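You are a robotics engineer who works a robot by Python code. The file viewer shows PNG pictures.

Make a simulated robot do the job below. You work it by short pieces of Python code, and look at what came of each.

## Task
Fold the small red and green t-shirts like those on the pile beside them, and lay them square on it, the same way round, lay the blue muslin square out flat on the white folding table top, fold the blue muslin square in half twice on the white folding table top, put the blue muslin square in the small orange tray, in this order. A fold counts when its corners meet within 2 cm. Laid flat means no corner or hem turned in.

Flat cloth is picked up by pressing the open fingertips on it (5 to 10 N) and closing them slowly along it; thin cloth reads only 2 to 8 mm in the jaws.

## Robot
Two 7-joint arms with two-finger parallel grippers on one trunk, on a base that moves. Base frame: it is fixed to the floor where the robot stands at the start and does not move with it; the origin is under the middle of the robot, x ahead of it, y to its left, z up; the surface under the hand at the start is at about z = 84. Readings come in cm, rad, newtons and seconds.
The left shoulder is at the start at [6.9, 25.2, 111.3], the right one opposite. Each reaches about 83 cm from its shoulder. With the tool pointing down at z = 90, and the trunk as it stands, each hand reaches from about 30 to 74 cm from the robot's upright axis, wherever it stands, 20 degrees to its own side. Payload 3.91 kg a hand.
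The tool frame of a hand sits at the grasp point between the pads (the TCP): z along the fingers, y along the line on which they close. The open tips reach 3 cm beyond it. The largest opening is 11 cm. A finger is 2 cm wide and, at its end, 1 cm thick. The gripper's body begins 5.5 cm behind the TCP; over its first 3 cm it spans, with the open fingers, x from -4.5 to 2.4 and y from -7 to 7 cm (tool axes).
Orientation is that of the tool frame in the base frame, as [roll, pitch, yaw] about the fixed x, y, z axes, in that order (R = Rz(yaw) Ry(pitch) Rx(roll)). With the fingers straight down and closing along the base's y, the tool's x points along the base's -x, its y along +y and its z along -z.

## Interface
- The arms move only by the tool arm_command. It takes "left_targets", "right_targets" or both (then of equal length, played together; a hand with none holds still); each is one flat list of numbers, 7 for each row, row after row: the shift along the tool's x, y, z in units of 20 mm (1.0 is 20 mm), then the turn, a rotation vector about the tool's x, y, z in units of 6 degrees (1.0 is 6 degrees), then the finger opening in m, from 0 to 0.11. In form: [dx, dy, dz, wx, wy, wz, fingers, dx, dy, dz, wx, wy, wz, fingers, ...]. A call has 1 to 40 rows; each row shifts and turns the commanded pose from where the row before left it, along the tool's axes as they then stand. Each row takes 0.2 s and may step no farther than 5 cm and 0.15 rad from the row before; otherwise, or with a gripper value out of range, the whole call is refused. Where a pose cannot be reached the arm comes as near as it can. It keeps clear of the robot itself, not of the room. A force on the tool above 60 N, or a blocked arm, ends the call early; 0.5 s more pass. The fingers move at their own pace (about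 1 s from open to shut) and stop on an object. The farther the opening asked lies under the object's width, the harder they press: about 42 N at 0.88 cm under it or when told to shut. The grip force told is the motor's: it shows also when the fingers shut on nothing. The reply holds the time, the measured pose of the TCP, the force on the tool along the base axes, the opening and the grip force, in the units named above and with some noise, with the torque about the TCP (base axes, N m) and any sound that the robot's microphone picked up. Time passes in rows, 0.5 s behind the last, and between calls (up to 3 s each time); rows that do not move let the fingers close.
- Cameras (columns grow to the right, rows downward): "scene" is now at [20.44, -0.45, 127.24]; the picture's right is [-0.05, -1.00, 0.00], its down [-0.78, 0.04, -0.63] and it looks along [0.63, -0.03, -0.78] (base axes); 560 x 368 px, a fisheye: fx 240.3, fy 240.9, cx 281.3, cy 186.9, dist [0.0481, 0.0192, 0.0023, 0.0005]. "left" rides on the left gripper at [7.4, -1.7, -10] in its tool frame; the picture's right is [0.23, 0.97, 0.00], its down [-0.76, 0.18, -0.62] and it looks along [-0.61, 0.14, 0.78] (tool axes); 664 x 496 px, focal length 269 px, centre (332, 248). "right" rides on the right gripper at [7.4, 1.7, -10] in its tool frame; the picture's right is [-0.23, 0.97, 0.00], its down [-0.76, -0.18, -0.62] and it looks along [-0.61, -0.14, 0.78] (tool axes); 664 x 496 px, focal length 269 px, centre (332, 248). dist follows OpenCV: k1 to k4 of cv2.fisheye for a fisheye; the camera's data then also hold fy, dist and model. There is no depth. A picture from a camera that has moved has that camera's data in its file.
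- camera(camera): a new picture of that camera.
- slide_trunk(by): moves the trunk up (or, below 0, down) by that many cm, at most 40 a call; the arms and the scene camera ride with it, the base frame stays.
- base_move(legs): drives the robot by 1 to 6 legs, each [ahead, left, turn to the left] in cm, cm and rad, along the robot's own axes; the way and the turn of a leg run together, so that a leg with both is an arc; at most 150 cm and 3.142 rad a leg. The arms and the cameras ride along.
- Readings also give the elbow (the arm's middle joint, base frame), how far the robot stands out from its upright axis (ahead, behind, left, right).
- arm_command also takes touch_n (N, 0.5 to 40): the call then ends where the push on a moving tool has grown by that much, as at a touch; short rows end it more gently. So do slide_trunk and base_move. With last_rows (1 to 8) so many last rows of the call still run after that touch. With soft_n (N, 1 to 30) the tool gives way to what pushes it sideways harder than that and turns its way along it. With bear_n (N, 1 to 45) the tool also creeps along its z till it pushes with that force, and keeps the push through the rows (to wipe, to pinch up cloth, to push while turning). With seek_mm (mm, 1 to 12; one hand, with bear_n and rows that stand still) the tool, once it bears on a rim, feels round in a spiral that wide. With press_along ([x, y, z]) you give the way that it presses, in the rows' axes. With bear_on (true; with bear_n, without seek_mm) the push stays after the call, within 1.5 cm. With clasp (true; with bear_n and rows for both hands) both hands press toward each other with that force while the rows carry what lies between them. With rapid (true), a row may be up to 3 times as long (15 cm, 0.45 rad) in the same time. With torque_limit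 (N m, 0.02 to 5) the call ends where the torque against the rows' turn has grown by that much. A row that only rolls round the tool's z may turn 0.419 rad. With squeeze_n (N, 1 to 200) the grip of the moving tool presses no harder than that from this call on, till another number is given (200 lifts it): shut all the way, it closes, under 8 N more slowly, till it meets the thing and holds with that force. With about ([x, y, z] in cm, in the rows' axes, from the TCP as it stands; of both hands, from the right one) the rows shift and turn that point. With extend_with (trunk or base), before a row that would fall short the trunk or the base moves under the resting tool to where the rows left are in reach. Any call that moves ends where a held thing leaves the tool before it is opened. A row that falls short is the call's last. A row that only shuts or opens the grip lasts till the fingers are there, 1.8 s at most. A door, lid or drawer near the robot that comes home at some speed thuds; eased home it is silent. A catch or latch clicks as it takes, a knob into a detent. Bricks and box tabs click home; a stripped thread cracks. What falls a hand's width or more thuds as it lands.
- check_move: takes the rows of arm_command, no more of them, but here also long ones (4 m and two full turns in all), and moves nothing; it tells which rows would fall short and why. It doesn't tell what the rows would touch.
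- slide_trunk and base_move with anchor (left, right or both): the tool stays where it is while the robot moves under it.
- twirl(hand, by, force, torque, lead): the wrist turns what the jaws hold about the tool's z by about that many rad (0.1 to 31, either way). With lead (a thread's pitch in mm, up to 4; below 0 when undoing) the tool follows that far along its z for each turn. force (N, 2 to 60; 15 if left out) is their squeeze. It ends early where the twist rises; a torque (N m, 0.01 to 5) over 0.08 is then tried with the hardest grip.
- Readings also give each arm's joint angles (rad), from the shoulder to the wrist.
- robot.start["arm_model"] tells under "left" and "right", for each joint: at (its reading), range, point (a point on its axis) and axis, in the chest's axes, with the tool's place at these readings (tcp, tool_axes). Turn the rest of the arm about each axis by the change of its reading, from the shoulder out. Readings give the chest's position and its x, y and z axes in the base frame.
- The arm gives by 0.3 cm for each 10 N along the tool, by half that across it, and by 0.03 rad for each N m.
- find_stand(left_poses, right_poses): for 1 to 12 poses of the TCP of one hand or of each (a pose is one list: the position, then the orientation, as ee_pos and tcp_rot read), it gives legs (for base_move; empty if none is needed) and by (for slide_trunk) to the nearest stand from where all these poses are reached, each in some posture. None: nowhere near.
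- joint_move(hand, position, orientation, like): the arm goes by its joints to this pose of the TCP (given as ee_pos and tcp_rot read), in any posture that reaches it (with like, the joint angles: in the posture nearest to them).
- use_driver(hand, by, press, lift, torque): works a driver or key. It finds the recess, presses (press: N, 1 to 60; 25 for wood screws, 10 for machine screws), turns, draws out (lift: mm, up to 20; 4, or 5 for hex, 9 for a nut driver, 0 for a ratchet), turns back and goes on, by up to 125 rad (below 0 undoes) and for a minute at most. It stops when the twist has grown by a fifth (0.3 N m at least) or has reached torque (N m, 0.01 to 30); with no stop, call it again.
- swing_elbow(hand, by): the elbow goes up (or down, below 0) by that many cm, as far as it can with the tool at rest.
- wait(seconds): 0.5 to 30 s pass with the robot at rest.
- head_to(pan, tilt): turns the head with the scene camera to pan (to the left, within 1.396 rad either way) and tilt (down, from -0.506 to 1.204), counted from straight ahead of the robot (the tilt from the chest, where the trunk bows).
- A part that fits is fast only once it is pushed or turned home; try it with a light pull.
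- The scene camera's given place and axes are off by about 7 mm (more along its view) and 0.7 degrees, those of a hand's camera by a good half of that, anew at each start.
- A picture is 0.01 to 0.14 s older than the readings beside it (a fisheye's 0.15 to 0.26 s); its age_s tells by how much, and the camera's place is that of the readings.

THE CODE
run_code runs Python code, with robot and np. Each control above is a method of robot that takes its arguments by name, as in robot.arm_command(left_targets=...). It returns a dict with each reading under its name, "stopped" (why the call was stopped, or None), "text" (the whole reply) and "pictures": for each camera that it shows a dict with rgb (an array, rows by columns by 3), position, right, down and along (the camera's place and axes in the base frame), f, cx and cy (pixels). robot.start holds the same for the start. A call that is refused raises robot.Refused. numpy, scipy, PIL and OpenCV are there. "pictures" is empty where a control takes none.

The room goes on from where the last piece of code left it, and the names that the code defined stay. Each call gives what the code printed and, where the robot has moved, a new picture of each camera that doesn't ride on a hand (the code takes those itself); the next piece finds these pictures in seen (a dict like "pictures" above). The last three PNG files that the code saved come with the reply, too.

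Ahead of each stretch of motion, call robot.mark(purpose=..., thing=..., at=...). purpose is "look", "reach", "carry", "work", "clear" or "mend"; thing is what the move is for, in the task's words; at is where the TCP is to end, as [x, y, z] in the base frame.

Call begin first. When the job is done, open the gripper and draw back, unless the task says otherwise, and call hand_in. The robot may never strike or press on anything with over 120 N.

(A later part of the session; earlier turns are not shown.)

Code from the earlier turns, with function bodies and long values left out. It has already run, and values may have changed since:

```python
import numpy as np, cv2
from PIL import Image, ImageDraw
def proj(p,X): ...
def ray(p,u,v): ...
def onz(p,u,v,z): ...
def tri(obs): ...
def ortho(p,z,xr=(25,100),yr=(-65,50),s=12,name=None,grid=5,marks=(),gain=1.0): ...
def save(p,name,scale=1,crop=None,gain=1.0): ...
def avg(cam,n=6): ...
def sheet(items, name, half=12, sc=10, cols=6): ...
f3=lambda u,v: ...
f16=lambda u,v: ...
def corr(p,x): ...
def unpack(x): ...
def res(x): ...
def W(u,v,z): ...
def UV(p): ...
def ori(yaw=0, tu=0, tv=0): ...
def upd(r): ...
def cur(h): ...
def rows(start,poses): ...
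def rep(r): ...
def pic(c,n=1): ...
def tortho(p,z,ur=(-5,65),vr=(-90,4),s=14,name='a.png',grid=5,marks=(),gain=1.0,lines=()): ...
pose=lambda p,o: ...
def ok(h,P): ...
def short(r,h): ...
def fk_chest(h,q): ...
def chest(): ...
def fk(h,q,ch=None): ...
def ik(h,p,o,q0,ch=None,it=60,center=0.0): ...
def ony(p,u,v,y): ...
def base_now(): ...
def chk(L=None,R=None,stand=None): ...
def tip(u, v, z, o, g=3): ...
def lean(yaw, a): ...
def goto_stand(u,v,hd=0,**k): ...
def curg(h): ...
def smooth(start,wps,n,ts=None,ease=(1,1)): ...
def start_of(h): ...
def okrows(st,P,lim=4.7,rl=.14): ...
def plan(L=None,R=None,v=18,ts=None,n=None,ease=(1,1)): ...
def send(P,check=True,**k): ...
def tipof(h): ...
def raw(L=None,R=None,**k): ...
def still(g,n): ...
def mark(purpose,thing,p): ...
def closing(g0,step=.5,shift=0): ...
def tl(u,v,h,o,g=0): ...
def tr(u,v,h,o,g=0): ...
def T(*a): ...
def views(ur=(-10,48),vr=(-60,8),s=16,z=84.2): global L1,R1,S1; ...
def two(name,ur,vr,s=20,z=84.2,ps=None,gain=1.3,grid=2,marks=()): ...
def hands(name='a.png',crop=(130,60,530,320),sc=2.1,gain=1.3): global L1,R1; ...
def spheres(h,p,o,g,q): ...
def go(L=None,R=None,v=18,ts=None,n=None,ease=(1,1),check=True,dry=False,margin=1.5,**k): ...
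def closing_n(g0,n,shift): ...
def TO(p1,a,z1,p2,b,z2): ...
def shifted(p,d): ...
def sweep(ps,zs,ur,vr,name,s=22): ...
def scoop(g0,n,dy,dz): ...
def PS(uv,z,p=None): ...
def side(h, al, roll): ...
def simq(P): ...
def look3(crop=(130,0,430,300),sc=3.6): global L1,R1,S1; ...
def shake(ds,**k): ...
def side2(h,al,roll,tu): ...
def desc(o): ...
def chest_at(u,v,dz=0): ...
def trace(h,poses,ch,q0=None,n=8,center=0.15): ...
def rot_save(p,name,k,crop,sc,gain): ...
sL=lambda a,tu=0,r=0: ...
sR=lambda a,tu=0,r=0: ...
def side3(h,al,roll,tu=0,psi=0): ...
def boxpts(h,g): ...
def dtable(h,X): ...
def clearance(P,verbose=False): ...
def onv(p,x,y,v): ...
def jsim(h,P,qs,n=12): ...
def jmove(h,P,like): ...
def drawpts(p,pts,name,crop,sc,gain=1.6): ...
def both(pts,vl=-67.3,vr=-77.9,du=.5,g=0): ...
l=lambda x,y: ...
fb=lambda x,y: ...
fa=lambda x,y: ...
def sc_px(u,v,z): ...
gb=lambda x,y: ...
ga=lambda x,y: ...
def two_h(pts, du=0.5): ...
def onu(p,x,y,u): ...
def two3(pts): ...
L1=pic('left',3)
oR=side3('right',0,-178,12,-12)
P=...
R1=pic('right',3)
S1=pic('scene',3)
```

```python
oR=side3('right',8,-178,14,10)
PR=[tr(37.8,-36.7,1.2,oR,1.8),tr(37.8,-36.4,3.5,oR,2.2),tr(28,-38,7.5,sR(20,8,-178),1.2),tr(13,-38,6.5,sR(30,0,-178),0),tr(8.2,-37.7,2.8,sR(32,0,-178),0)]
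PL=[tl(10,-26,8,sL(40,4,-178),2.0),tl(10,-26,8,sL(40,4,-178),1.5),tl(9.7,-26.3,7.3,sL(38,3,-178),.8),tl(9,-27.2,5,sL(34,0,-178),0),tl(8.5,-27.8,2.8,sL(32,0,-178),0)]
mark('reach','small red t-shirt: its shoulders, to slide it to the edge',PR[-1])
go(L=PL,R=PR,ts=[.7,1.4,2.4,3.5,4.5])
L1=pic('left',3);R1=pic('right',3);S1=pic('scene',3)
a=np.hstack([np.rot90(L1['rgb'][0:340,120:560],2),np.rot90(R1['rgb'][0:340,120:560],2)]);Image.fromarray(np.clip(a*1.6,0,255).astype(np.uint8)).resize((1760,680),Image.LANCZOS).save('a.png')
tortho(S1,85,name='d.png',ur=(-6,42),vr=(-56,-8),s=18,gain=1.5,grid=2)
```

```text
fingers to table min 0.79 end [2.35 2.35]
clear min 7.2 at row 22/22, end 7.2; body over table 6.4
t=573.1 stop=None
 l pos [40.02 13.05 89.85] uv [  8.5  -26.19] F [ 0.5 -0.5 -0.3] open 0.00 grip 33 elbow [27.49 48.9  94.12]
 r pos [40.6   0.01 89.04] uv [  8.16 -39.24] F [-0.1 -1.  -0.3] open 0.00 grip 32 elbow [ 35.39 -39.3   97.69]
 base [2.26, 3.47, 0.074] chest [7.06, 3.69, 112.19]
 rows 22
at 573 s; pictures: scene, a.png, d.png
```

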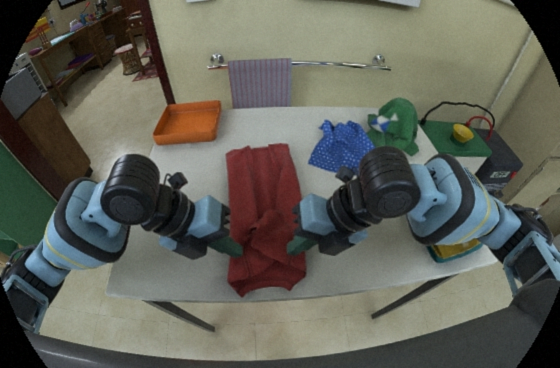

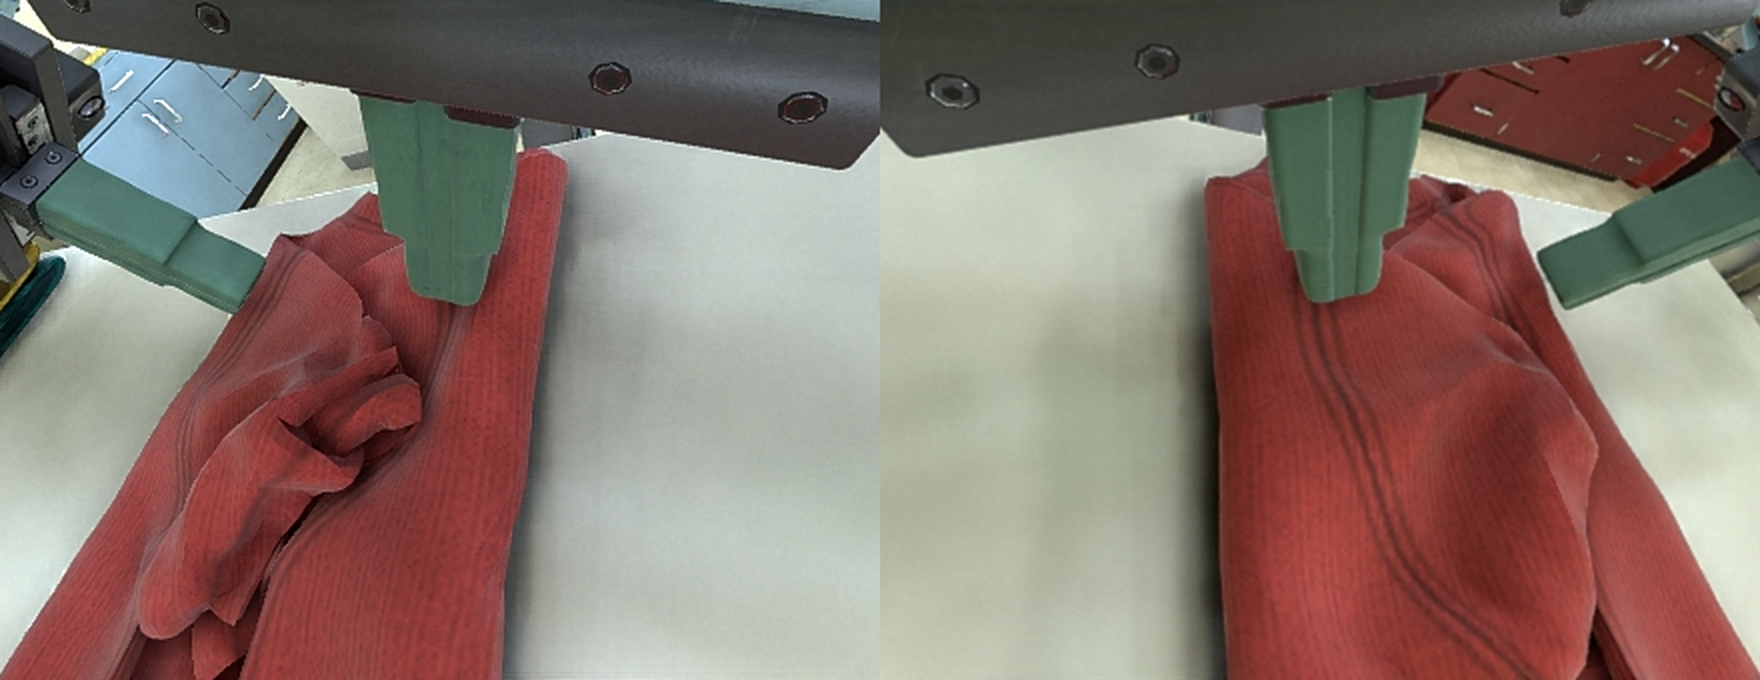

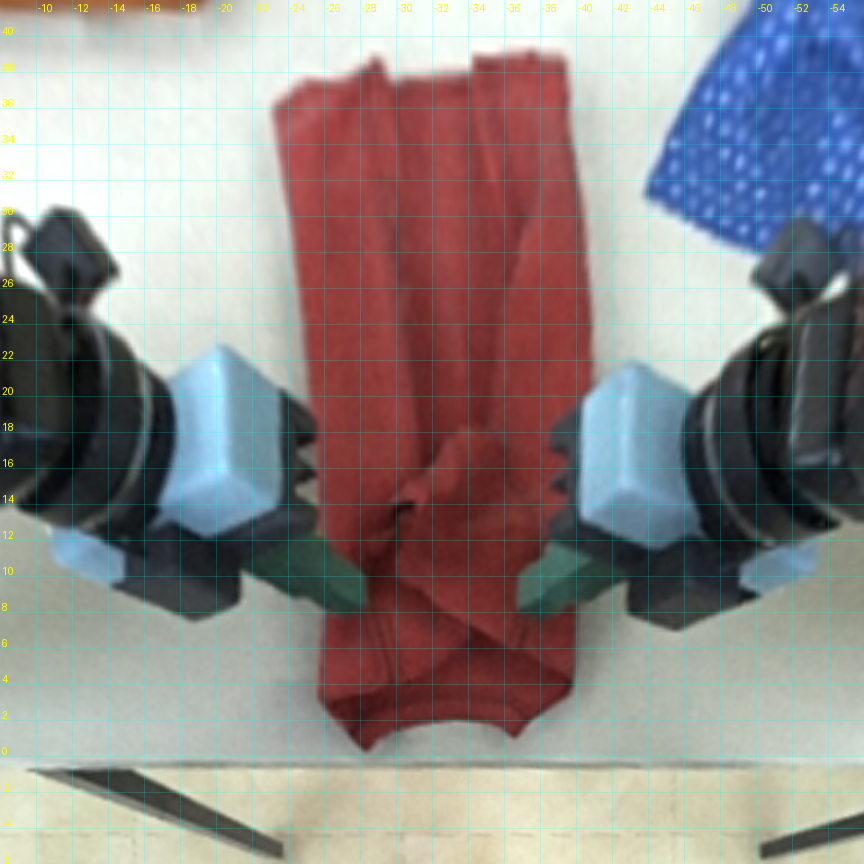

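```python
pL=tl(9.0,-28.0,1.2,sL(32,0,-178),0);pR=tr(8.7,-37.5,1.2,sR(32,0,-178),0)
mark('work','small red t-shirt: slide its shoulders over the table edge',tr(1.9,-37.5,.8,sR(32,0,-178)))
go(L=[pL],R=[pR],v=4)
r=raw(L=still(0,4),R=still(0,4),bear_n=2)
print(UV(base_now()[0]))
```

```text
fingers to table min 0.75 end [0.75 0.75]
clear min 6.8 at row 3/3, end 6.8; body over table 4.8
t=574.2 stop=None
 l pos [40.46 12.81 88.27] uv [  8.92 -26.46] F [ 0.2 -0.4 -0.1] open 0.00 grip 33 elbow [27.11 48.7  93.39]
 r pos [41.13  0.24 87.59] uv [  8.7  -39.05] F [-0.5 -1.1 -0.2] open 0.00 grip 32 elbow [ 35.1 -39.2  97. ]
 base [2.26, 3.47, 0.074] chest [7.05, 3.69, 112.19]
 rows 3
t=575.3 stop=None
 l pos [40.52 12.7  88.04] uv [  8.98 -26.57] F [ 0.3 -0.4  0. ] open 0.00 grip 32 elbow [27.09 48.59 93.3 ]
 r pos [41.14  0.31 87.36] uv [  8.72 -38.98] F [-0.3 -1.7  0.4] open 0.00 grip 33 elbow [ 35.11 -39.2   96.9 ]
 base [2.26, 3.47, 0.074] chest [7.05, 3.7, 112.19]
 tips [  8.98 -28.16  85.49] [  8.71 -37.38  84.82]
[-29.84 -33.07]
at 575 s; pictures: scene
```

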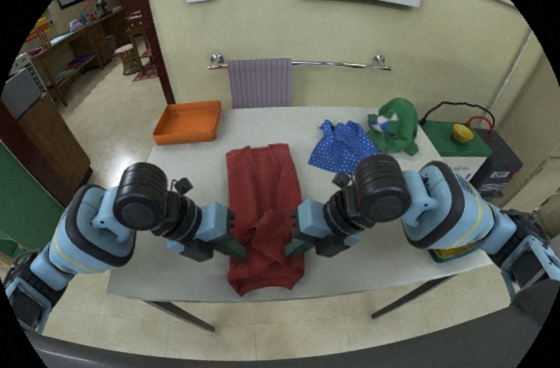

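```python
r=raw(L=still(0,3),R=still(0,3),bear_n=2.5)
goto_stand(-36.6,-33.07)
S1=pic('scene',4);tortho(S1,85,name='d.png',ur=(-12,36),vr=(-56,-8),s=18,gain=1.5,grid=2)
print(tipof('left'),tipof('right'))
```

```text
t=576.3 stop=None
 l pos [40.5  12.6  87.87] uv [  8.95 -26.67] F [ 0.3 -0.2  1.5] open 0.00 grip 33 elbow [27.   48.6  93.19]
 r pos [41.13  0.3  87.32] uv [  8.7  -38.99] F [-0.1 -1.7  1.3] open 0.00 grip 32 elbow [ 35.   -39.21  96.89]
 base [2.26, 3.47, 0.074] chest [7.04, 3.7, 112.19]
 tips [  8.96 -28.26  85.32] [  8.7  -37.39  84.78]
t=577.6 stop=None
 l pos [33.78 11.94 87.86] uv [  2.2  -26.85] F [ 0.7 -0.6  1.3] open 0.00 grip 33 elbow [20.49 48.   93.2 ]
 r pos [34.33 -0.29 87.33] uv [  1.88 -39.09] F [ 0.  -1.   0.9] open 0.00 grip 32 elbow [ 28.2  -39.8   96.91]
 base [-4.79, 2.87, 0.072] chest [0.27, 3.18, 112.19]
stand [-36.92 -33.16] 0.05529612494192645
[  2.21 -28.44  85.31] [  1.88 -37.49  84.79]
at 578 s; pictures: scene, d.png
```

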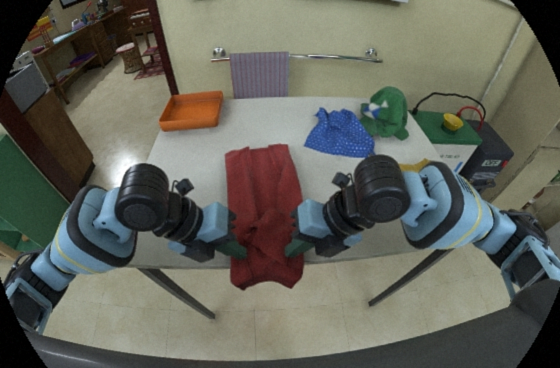

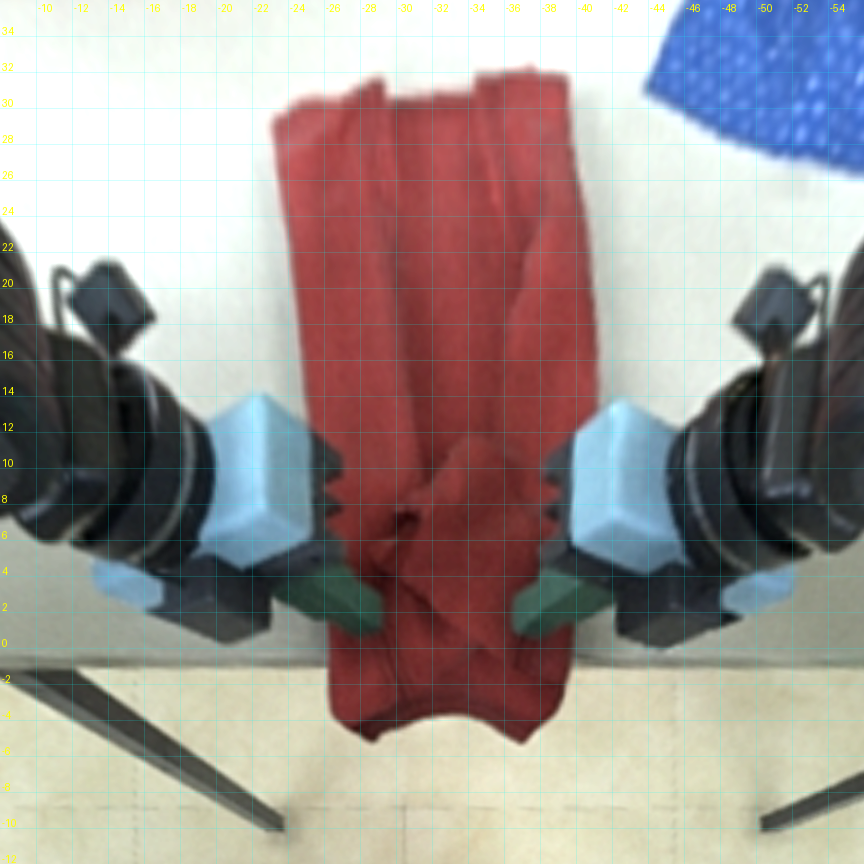

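```python
cLo=side3('left',55,-180,6,11);cRo=side3('right',55,-180,6,11)
PL=[tl(2.0,-28.2,3.6,sL(34,0,-178),0),tl(-1.0,-24.5,5,side3('left',44,-179,3,5),3.5),tl(-1.9,-22.5,2,side3('left',52,-180,5,9),6.2),tl(-1.6,-23,-.2,cLo,6.6)]
PR=[tr(1.7,-37.7,3.6,sR(34,0,-178),0),tr(-1.3,-41.3,5,side3('right',44,-179,3,5),3.5),tr(-2.2,-43.2,2,side3('right',52,-180,5,9),6.2),tr(-1.9,-42.7,-.2,cRo,6.6)]
go(L=PL,R=PR,v=8,dry=True,margin=.2)
```

```text
fingers to table min 0.91 end [1.01 0.96]
clear min 6.4 at row 1/14, end 14.1; body over table 1.5
  every row is in reach
at 578 s; pictures: scene
```

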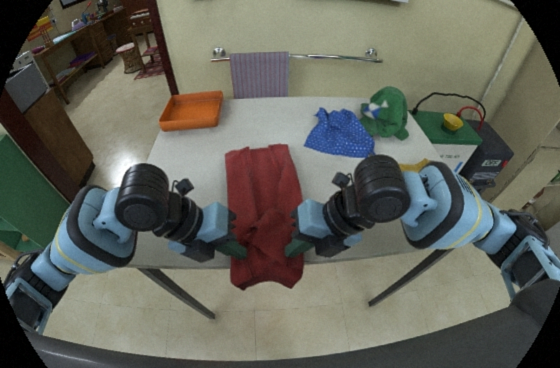

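```python
mark('reach','small red t-shirt: both shoulders',PR[-1])
go(L=PL,R=PR,v=8,margin=.2)
L1=pic('left',3);R1=pic('right',3);S1=pic('scene',3)
rot_save(L1,'a.png',90,(220,60,500,330),3.6,2.0)
rot_save(R1,'b.png',-90,(170,60,450,330),3.6,2.0)
tortho(S1,84.6,name='d.png',ur=(-10,14),vr=(-48,-18),s=30,gain=1.6,grid=2)
```

```text
fingers to table min 0.91 end [1.01 0.96]
clear min 6.4 at row 1/14, end 14.1; body over table 1.5
t=581.6 stop=None
 l pos [28.9 17.8 86. ] uv [ -2.25 -20.66] F [ 0.4 -1.1 -0.6] open 6.70 grip 0 elbow [ 5.08 57.   94.59]
 r pos [30.42 -6.55 85.33] uv [ -2.46 -45.06] F [-0.1 -1.1 -0.6] open 6.50 grip 0 elbow [ 15.38 -50.21  98.  ]
 base [-4.82, 2.87, 0.072] chest [0.31, 3.19, 112.19]
 rows 14
at 582 s; pictures: scene, a.png, b.png, d.png
```

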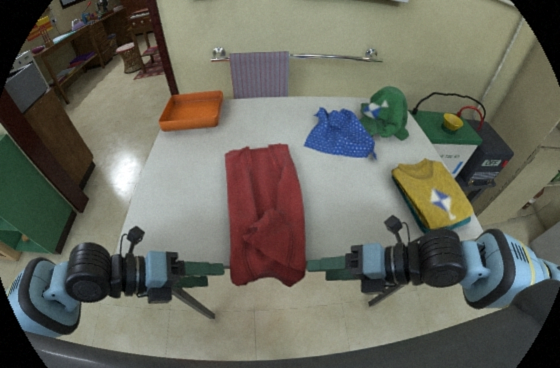

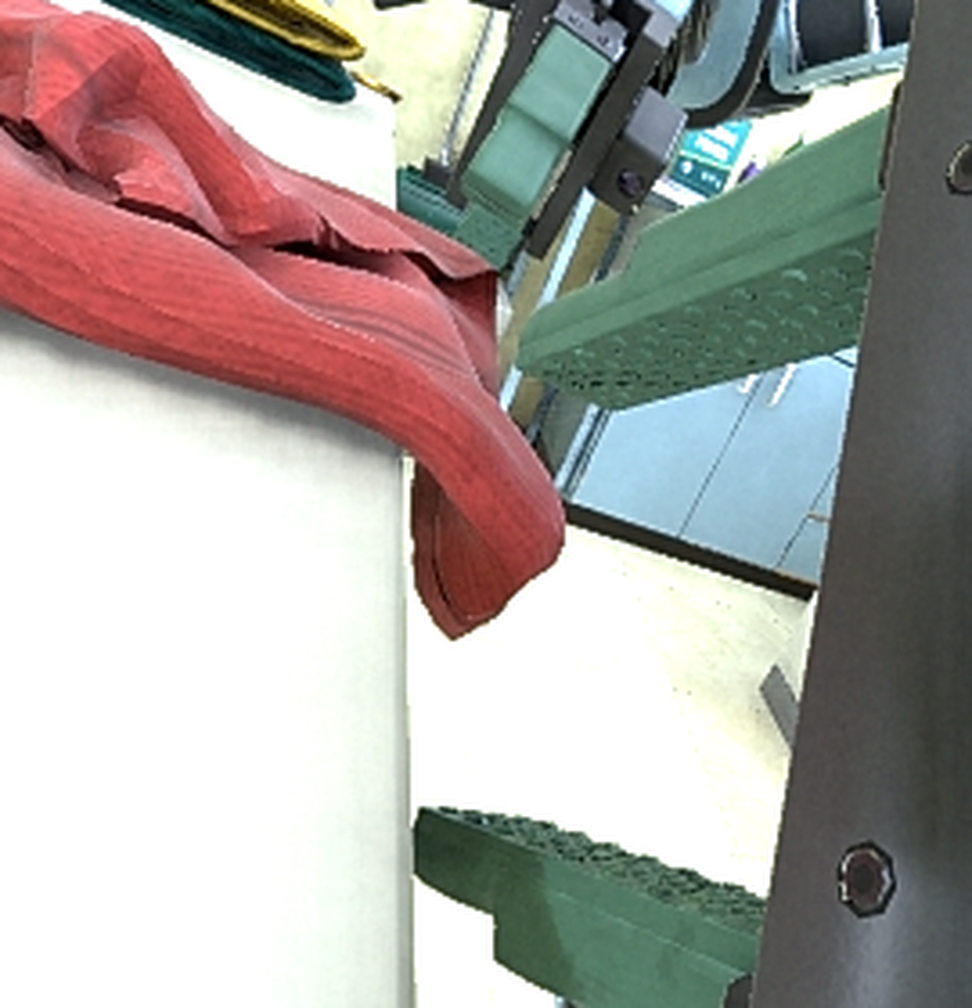

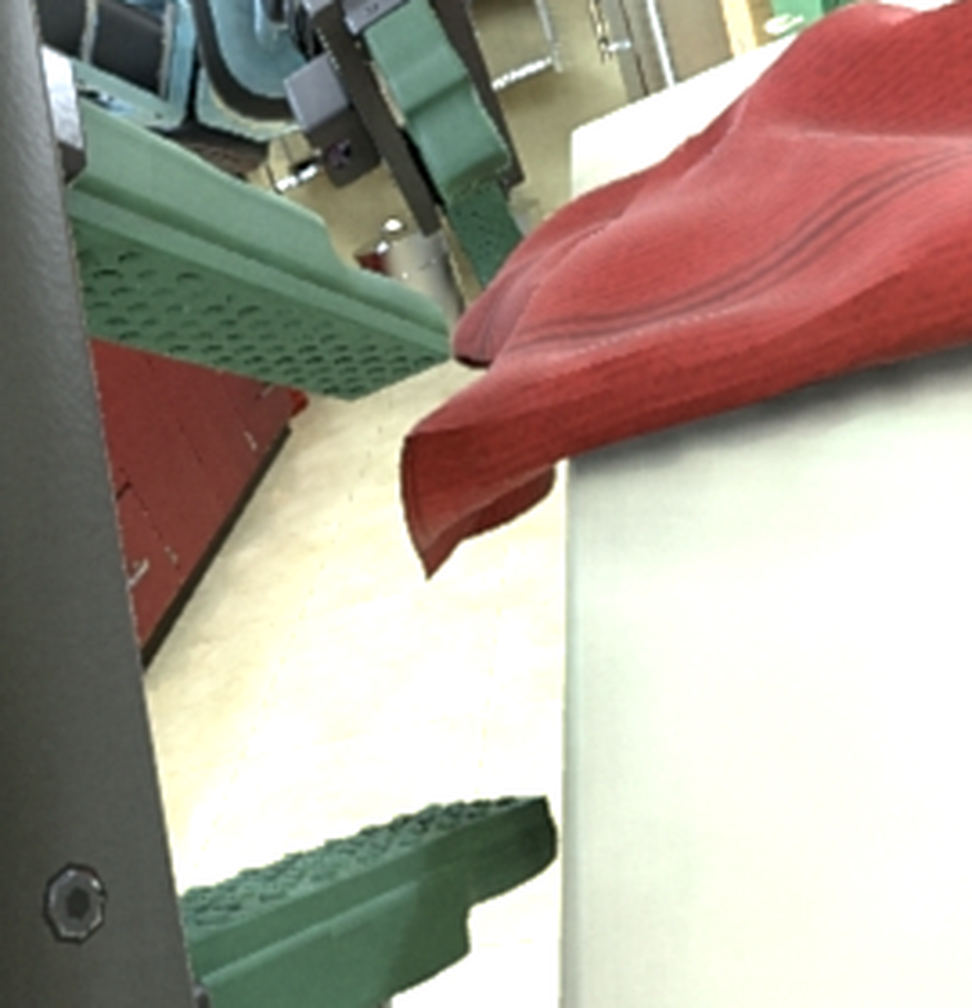

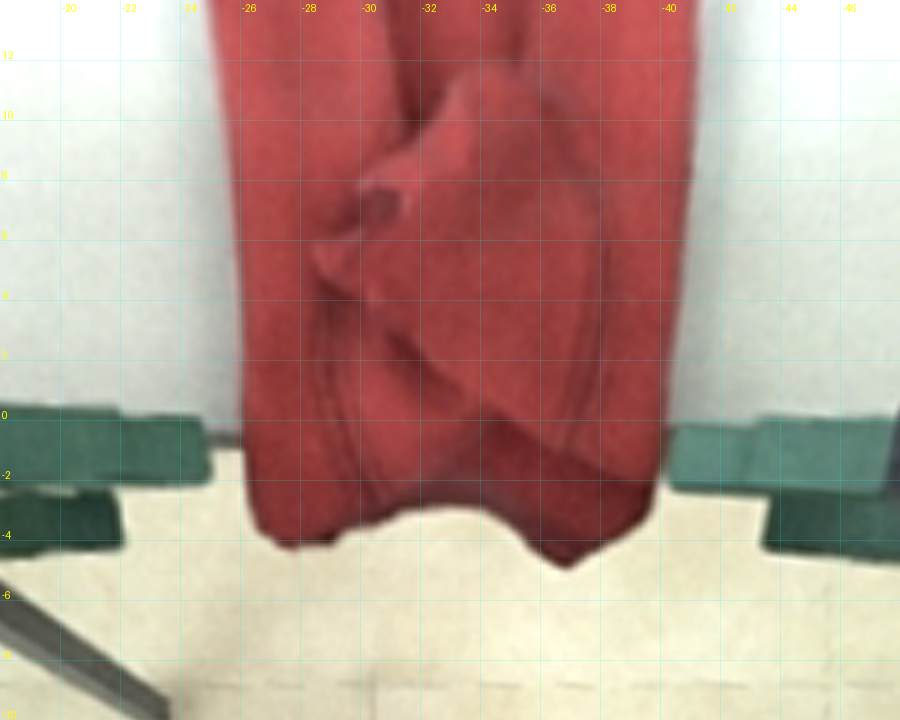

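```python
fl_=lambda x,y:(220+(1008-y)/3.6,60+x/3.6); fr_=lambda x,y:(170+y/3.6,60+(972-x)/3.6)
for nm,q in(('corner',(565,535)),('HSP',(455,640)),('edge',(403,452)),('under',(470,510)),('top',(470,385))):
    print(nm,[onv(L1,*fl_(*q),v) for v in(-26.3,-27.3,-28.5)])
for nm,q in(('corner',(403,440)),('HSP',(430,578)),('edge',(567,457)),('under',(440,510)),('top',(490,365))):
    print(nm,[onv(R1,*fr_(*q),v) for v in(-40,-39,-37)])
```

```text
corner [array([ -3.03, -26.3 ,   0.52]), array([ -3.37, -27.3 ,   0.08]), array([ -3.77, -28.5 ,  -0.44])]
HSP [array([ -1.88, -26.3 ,  -2.3 ]), array([ -2.15, -27.3 ,  -2.92]), array([ -2.47, -28.5 ,  -3.65])]
edge [array([  0.24, -26.3 ,   1.09]), array([  0.1 , -27.3 ,   0.69]), array([ -0.06, -28.5 ,   0.21])]
under [array([ -1.2 , -26.3 ,   0.43]), array([ -1.43, -27.3 ,  -0.01]), array([ -1.7 , -28.5 ,  -0.55])]
top [array([ -0.41, -26.3 ,   2.62]), array([ -0.59, -27.3 ,   2.31]), array([ -0.8 , -28.5 ,   1.95])]
corner [array([ -2.12, -40.  ,   1.12]), array([ -2.43, -39.  ,   0.77]), array([ -3.04, -37.  ,   0.07])]
HSP [array([ -2.7 , -40.  ,  -1.62]), array([ -3.05, -39.  ,  -2.15]), array([ -3.73, -37.  ,  -3.21])]
edge [array([  0.36, -40.  ,  -0.09]), array([  0.22, -39.  ,  -0.52]), array([ -0.08, -37.  ,  -1.38])]
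under [array([ -2.01, -40.  ,  -0.35]), array([ -2.31, -39.  ,  -0.8 ]), array([ -2.91, -37.  ,  -1.69])]
top [array([ -0.29, -40.  ,   1.86]), array([ -0.47, -39.  ,   1.55]), array([ -0.85, -37.  ,   0.95])]
at 582 s; pictures: none, as the robot has not moved
```

```python
PL=[tl(-1.5,-27.3,-.4,cLo,6.0),tl(-1.5,-28.5,-.2,cLo,3.6),tl(-1.5,-28.9,.2,cLo,1.0),tl(-1.5,-28.9,.3,cLo,0),tl(-1.5,-28.9,.3,cLo,0)]
PR=[tr(-1.7,-38.7,-.1,cRo,6.0),tr(-1.7,-37.5,.1,cRo,3.6),tr(-1.7,-37.1,.4,cRo,1.0),tr(-1.7,-37.1,.5,cRo,0),tr(-1.7,-37.1,.5,cRo,0)]
go(L=PL,R=PR,ts=[1.0,1.8,2.6,2.9,3.4],n=16,margin=.2)
L1=pic('left',3);R1=pic('right',3);S1=pic('scene',3)
rot_save(L1,'a.png',90,(220,20,500,290),3.6,2.0)
rot_save(R1,'b.png',-90,(170,20,450,290),3.6,2.0)
tortho(S1,84.6,name='d.png',ur=(-10,36),vr=(-48,-18),s=22,gain=1.6,grid=2)
```

```text
fingers to table min 0.69 end [0.85 0.7 ]
clear min 5.1 at row 8/16, end 6.4; body over table 1.3
t=585.4 stop=None
 l pos [29.52 12.   86.54] uv [ -2.05 -26.49] F [ 0.5 -1.3  0.5] open 0.45 grip 35 elbow [ 8.8  52.3  89.41]
 r pos [30.17 -0.96 86.02] uv [ -2.32 -39.47] F [-0.1 -1.1 -0.6] open 0.35 grip 32 elbow [ 18.6  -45.7   93.11]
 base [-4.82, 2.87, 0.072] chest [0.31, 3.18, 112.19]
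 rows 16
at 585 s; pictures: scene, a.png, b.png, d.png
```

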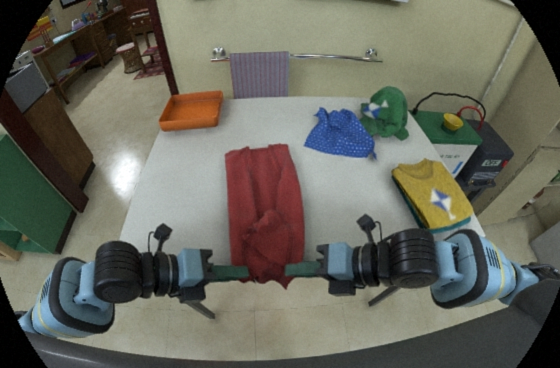

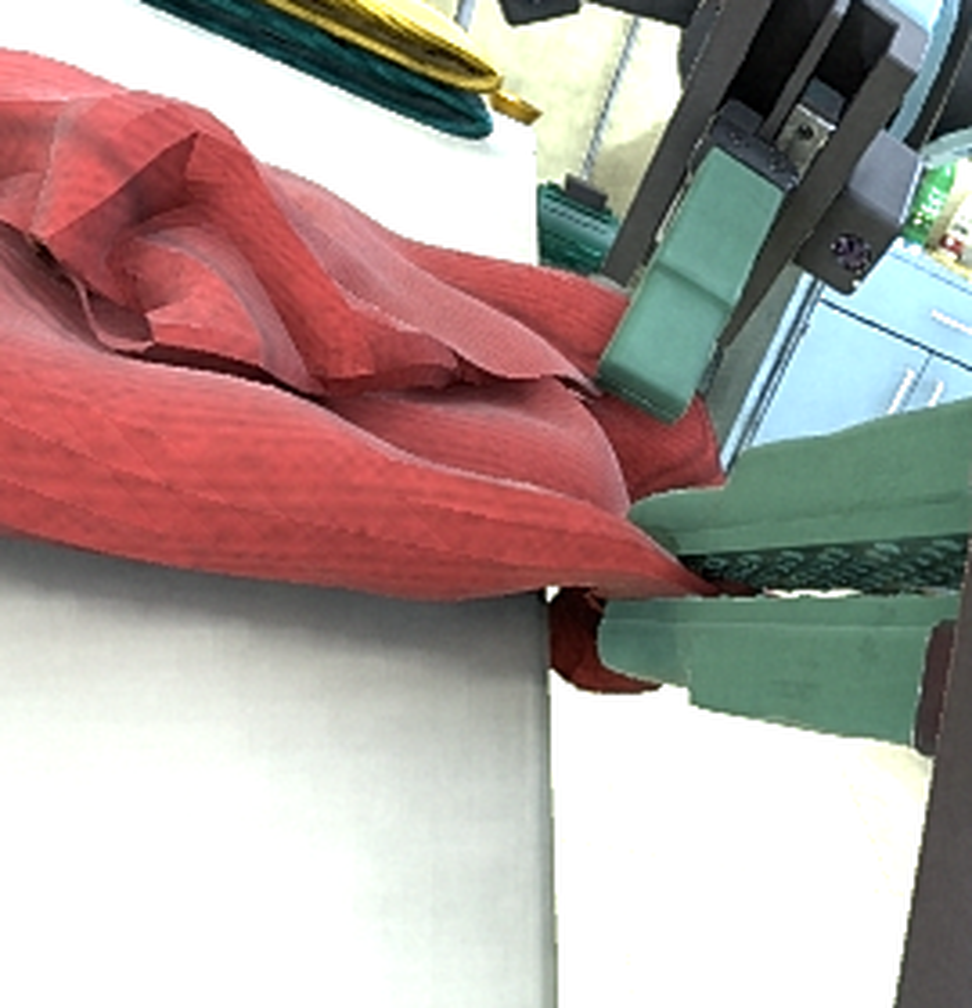

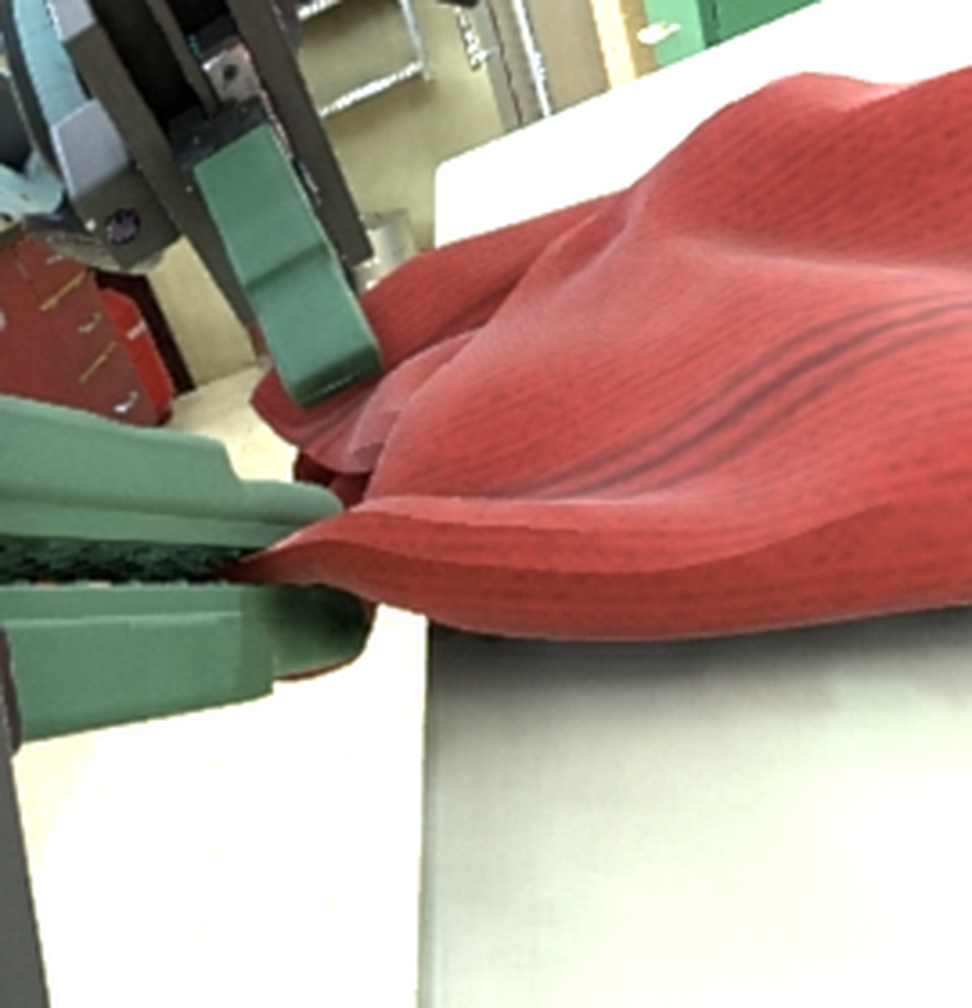

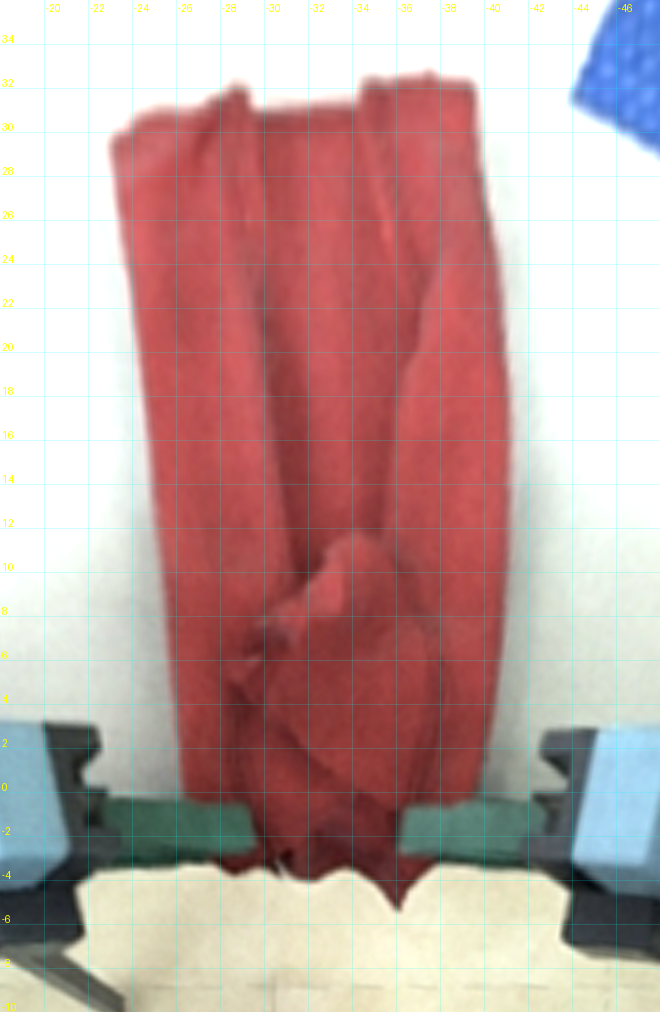

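```python
def foldpath(uL0,uR0,vL0,vR0,uL1,uR1,vL1,vR1,hend=3.5):
    base=[(0,3,58,-175,5,9),(.03,6.5,66,-158,3,5),(.145,11.4,74,-132,0,0),(.37,15,80,-100,0,0),(.62,15,78,-72,0,0),(.83,10.8,70,-42,0,0),(.96,5.9,62,-15,0,0),(1,hend,58,0,0,0)]
    L=[];R=[]
    for i,(f,h,a,r,tu,ps) in enumerate(base):
        g=min(1,(i+.3)/5);d=-.3 if i==0 else 0
        L.append(tl(uL0+d+f*(uL1-uL0),vL0+g*(vL1-vL0),h,side3('left',a,r,tu,ps),0));R.append(tr(uR0+d+f*(uR1-uR0),vR0+g*(vR1-vR0),h,side3('right',a,r,tu,ps),0))
    return dict(L=L,R=R)
k=foldpath(-1.5,-1.7,-28.9,-37.1,29.9,30.8,-26.8,-36.1,3.8)
go(**k,v=12,dry=True,margin=.2)
```

```text
fingers to table min 1.24 end [3.05 3.05]
clear min 6.5 at row 1/27, end 7.7; body over table 1.7
  every row is in reach
at 585 s; pictures: scene
```

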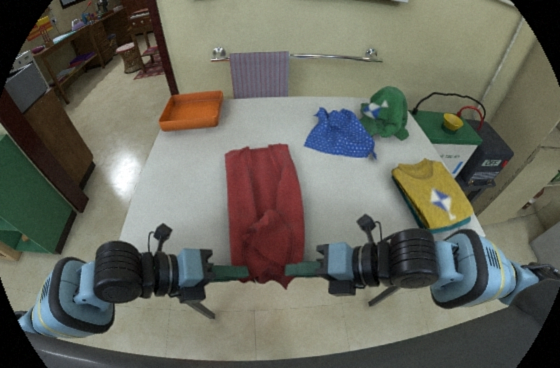

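```python
mark('work','small red t-shirt: fold the collar half onto the hem',k['R'][-1])
go(L=k['L'][:7],R=k['R'][:7],v=12,margin=.2)
L1=pic('left',3);R1=pic('right',3);S1=pic('scene',4)
rot_save(L1,'a.png',-90,(170,0,470,320),3.2,1.7)
rot_save(R1,'b.png',90,(190,0,490,320),3.2,1.7)
tortho(S1,86,name='d.png',ur=(6,42),vr=(-48,-16),s=26,gain=1.5,grid=2)
```

```text
fingers to table min 1.24 end [4.92 4.92]
clear min 6.5 at row 1/25, end 7.9; body over table 1.7
t=590.9 stop=None
 l pos [59.82 16.54 91.87] uv [ 28.5  -24.11] F [ 0.8 -0.8 -0.5] open 0.42 grip 34 elbow [28.7  41.21 99.4 ]
 r pos [61.84  1.93 91.12] uv [ 29.48 -38.83] F [-0.3 -1.4 -0.5] open 0.33 grip 31 elbow [ 35.29 -28.39 101.98]
 base [-4.82, 2.87, 0.072] chest [0.3, 3.18, 112.28]
 rows 25
at 591 s; pictures: scene, a.png, b.png, d.png
```

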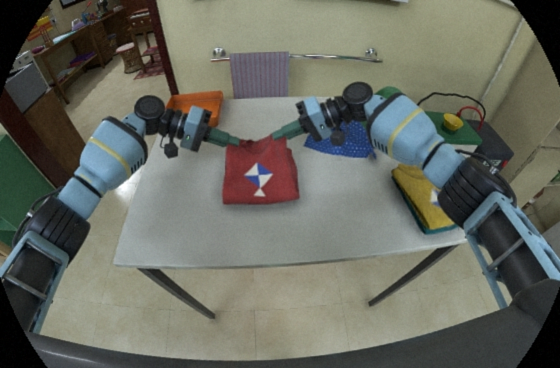

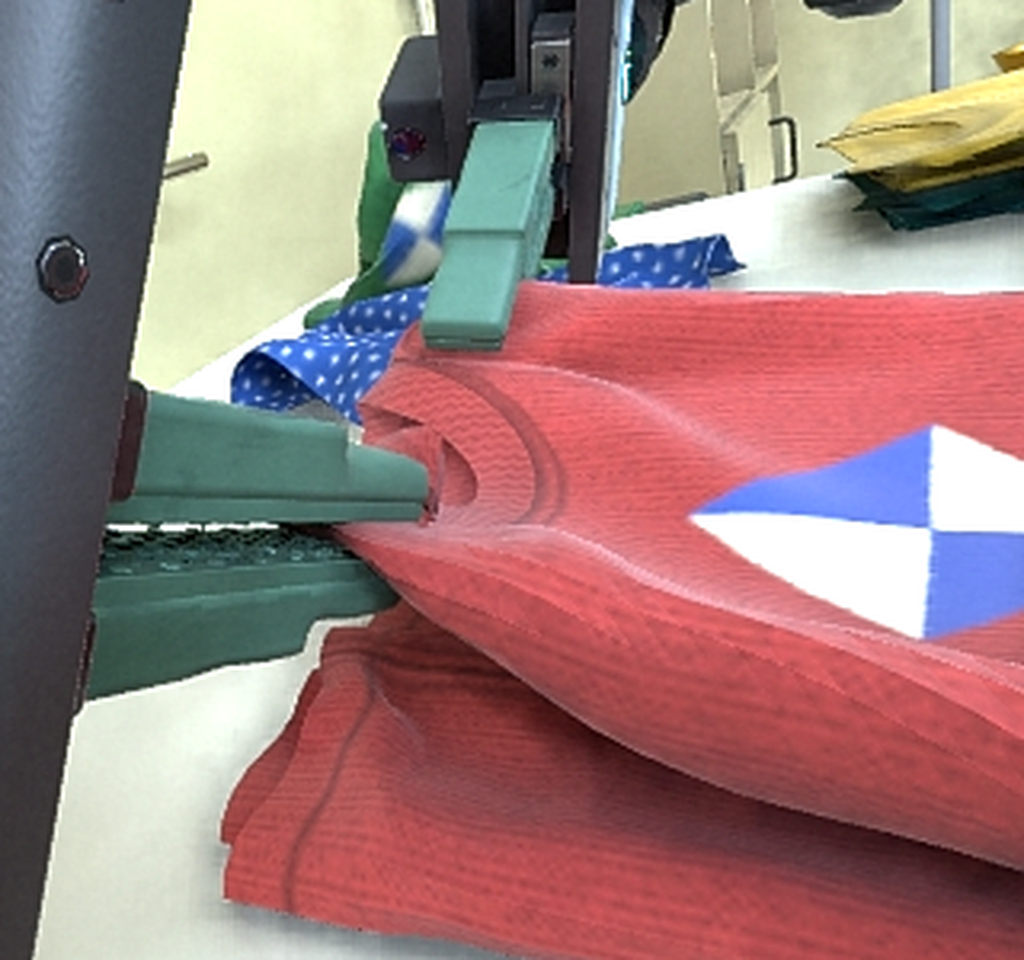

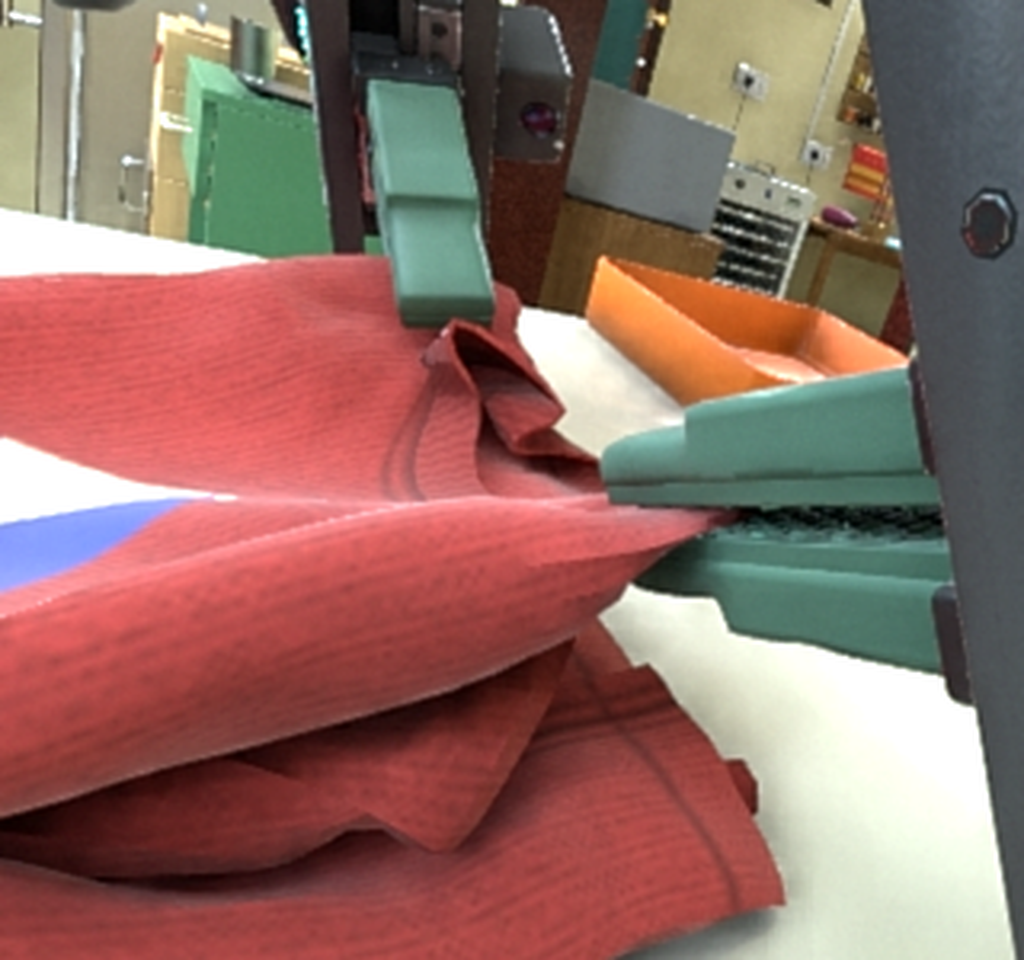

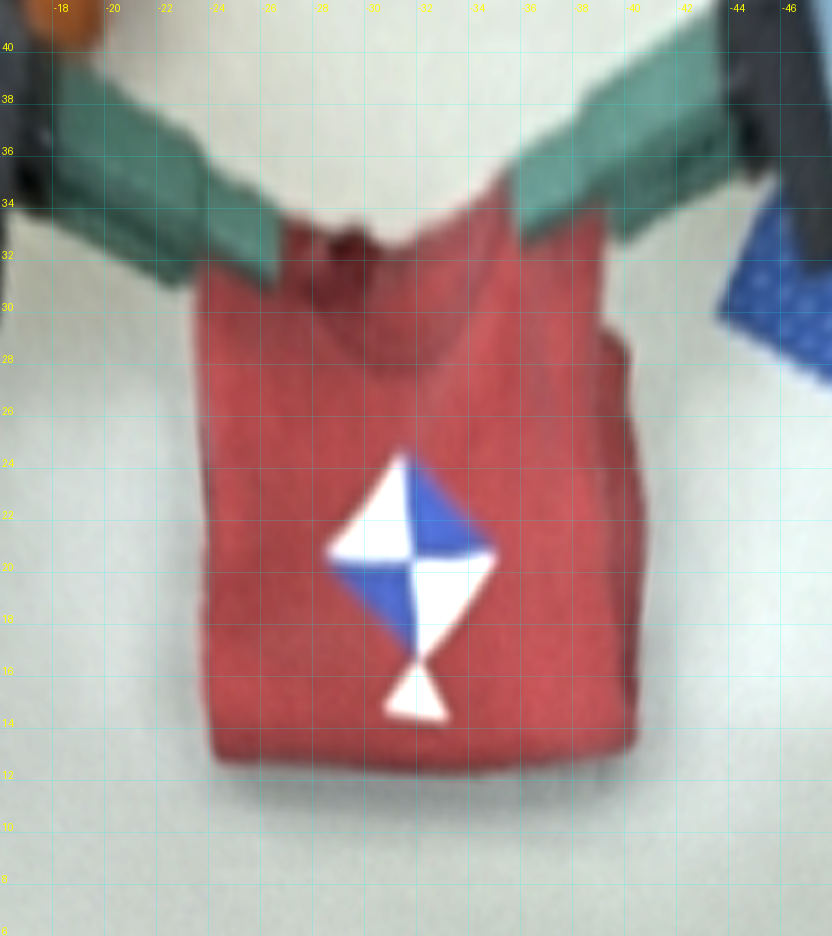

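```python
fa2=lambda x,y:(170+y/3.2,(1024-x)/3.2); fb2=lambda x,y:(190+(960-y)/3.2,x/3.2)
def at(p,q,z): X=onz(p,*q,z);return np.round(UV(X),1)
print('L hem corner',[at(L1,fa2(228,895),z) for z in(85,85.6,86.2)],'inner',[at(L1,fa2(330,632),z) for z in(85.6,86.6)])
print('R hem corner',[at(R1,fb2(782,905),z) for z in(84.3,84.9,85.5)],'inner',[at(R1,fb2(650,668),z) for z in(84.9,85.9)],'cuff',[at(R1,fb2(445,850),z) for z in(85.5,86.5)])
print(tipof('left'),tipof('right'))
```

```text
L hem corner [array([ 31. , -22.7]), array([ 30.4, -22.3]), array([ 29.9, -21.9])] inner [array([ 32.7, -30.2]), array([ 31.6, -28.8])]
R hem corner [array([ 31.2, -40.2]), array([ 30.7, -40.6]), array([ 30.2, -41. ])] inner [array([ 31.3, -34.1]), array([ 30.4, -35.4])] cuff [array([ 25.7, -38.6]), array([ 25.3, -39.4])]
[ 28.53 -26.77  90.47] [ 29.49 -36.19  89.7 ]
at 591 s; pictures: none, as the robot has not moved
```

```python
oL=sL(58,0,0);oR=sR(58,0,0)
PL=[tl(29.8,-26.7,4.2,sL(59,0,-5),0),tl(30.0,-26.7,2.9,oL,0)]
PR=[tr(30.7,-36.2,4.2,sR(59,0,-5),0),tr(30.9,-36.2,2.9,oR,0)]
go(L=PL,R=PR,v=5)
L1=pic('left',3);R1=pic('right',3);S1=pic('scene',4)
rot_save(L1,'a.png',-90,(170,0,470,320),3.2,1.7)
rot_save(R1,'b.png',90,(190,0,490,320),3.2,1.7)
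tortho(S1,86,name='d.png',ur=(6,42),vr=(-48,-16),s=26,gain=1.5,grid=2)
```

```text
fingers to table min 2.15 end [2.15 2.15]
clear min 7.9 at row 5/5, end 7.9; body over table 1.6
t=592.5 stop=None
 l pos [61.3  16.57 89.02] uv [ 29.98 -24.19] F [ 0.4 -0.6 -0.3] open 0.42 grip 35 elbow [ 30.    38.7  100.21]
 r pos [63.2   2.1  88.36] uv [ 30.85 -38.76] F [ 0.1 -1.  -0.3] open 0.33 grip 31 elbow [ 35.91 -25.4  102.18]
 base [-4.82, 2.87, 0.072] chest [0.31, 3.19, 112.28]
 rows 5
at 593 s; pictures: scene, a.png, b.png, d.png
```

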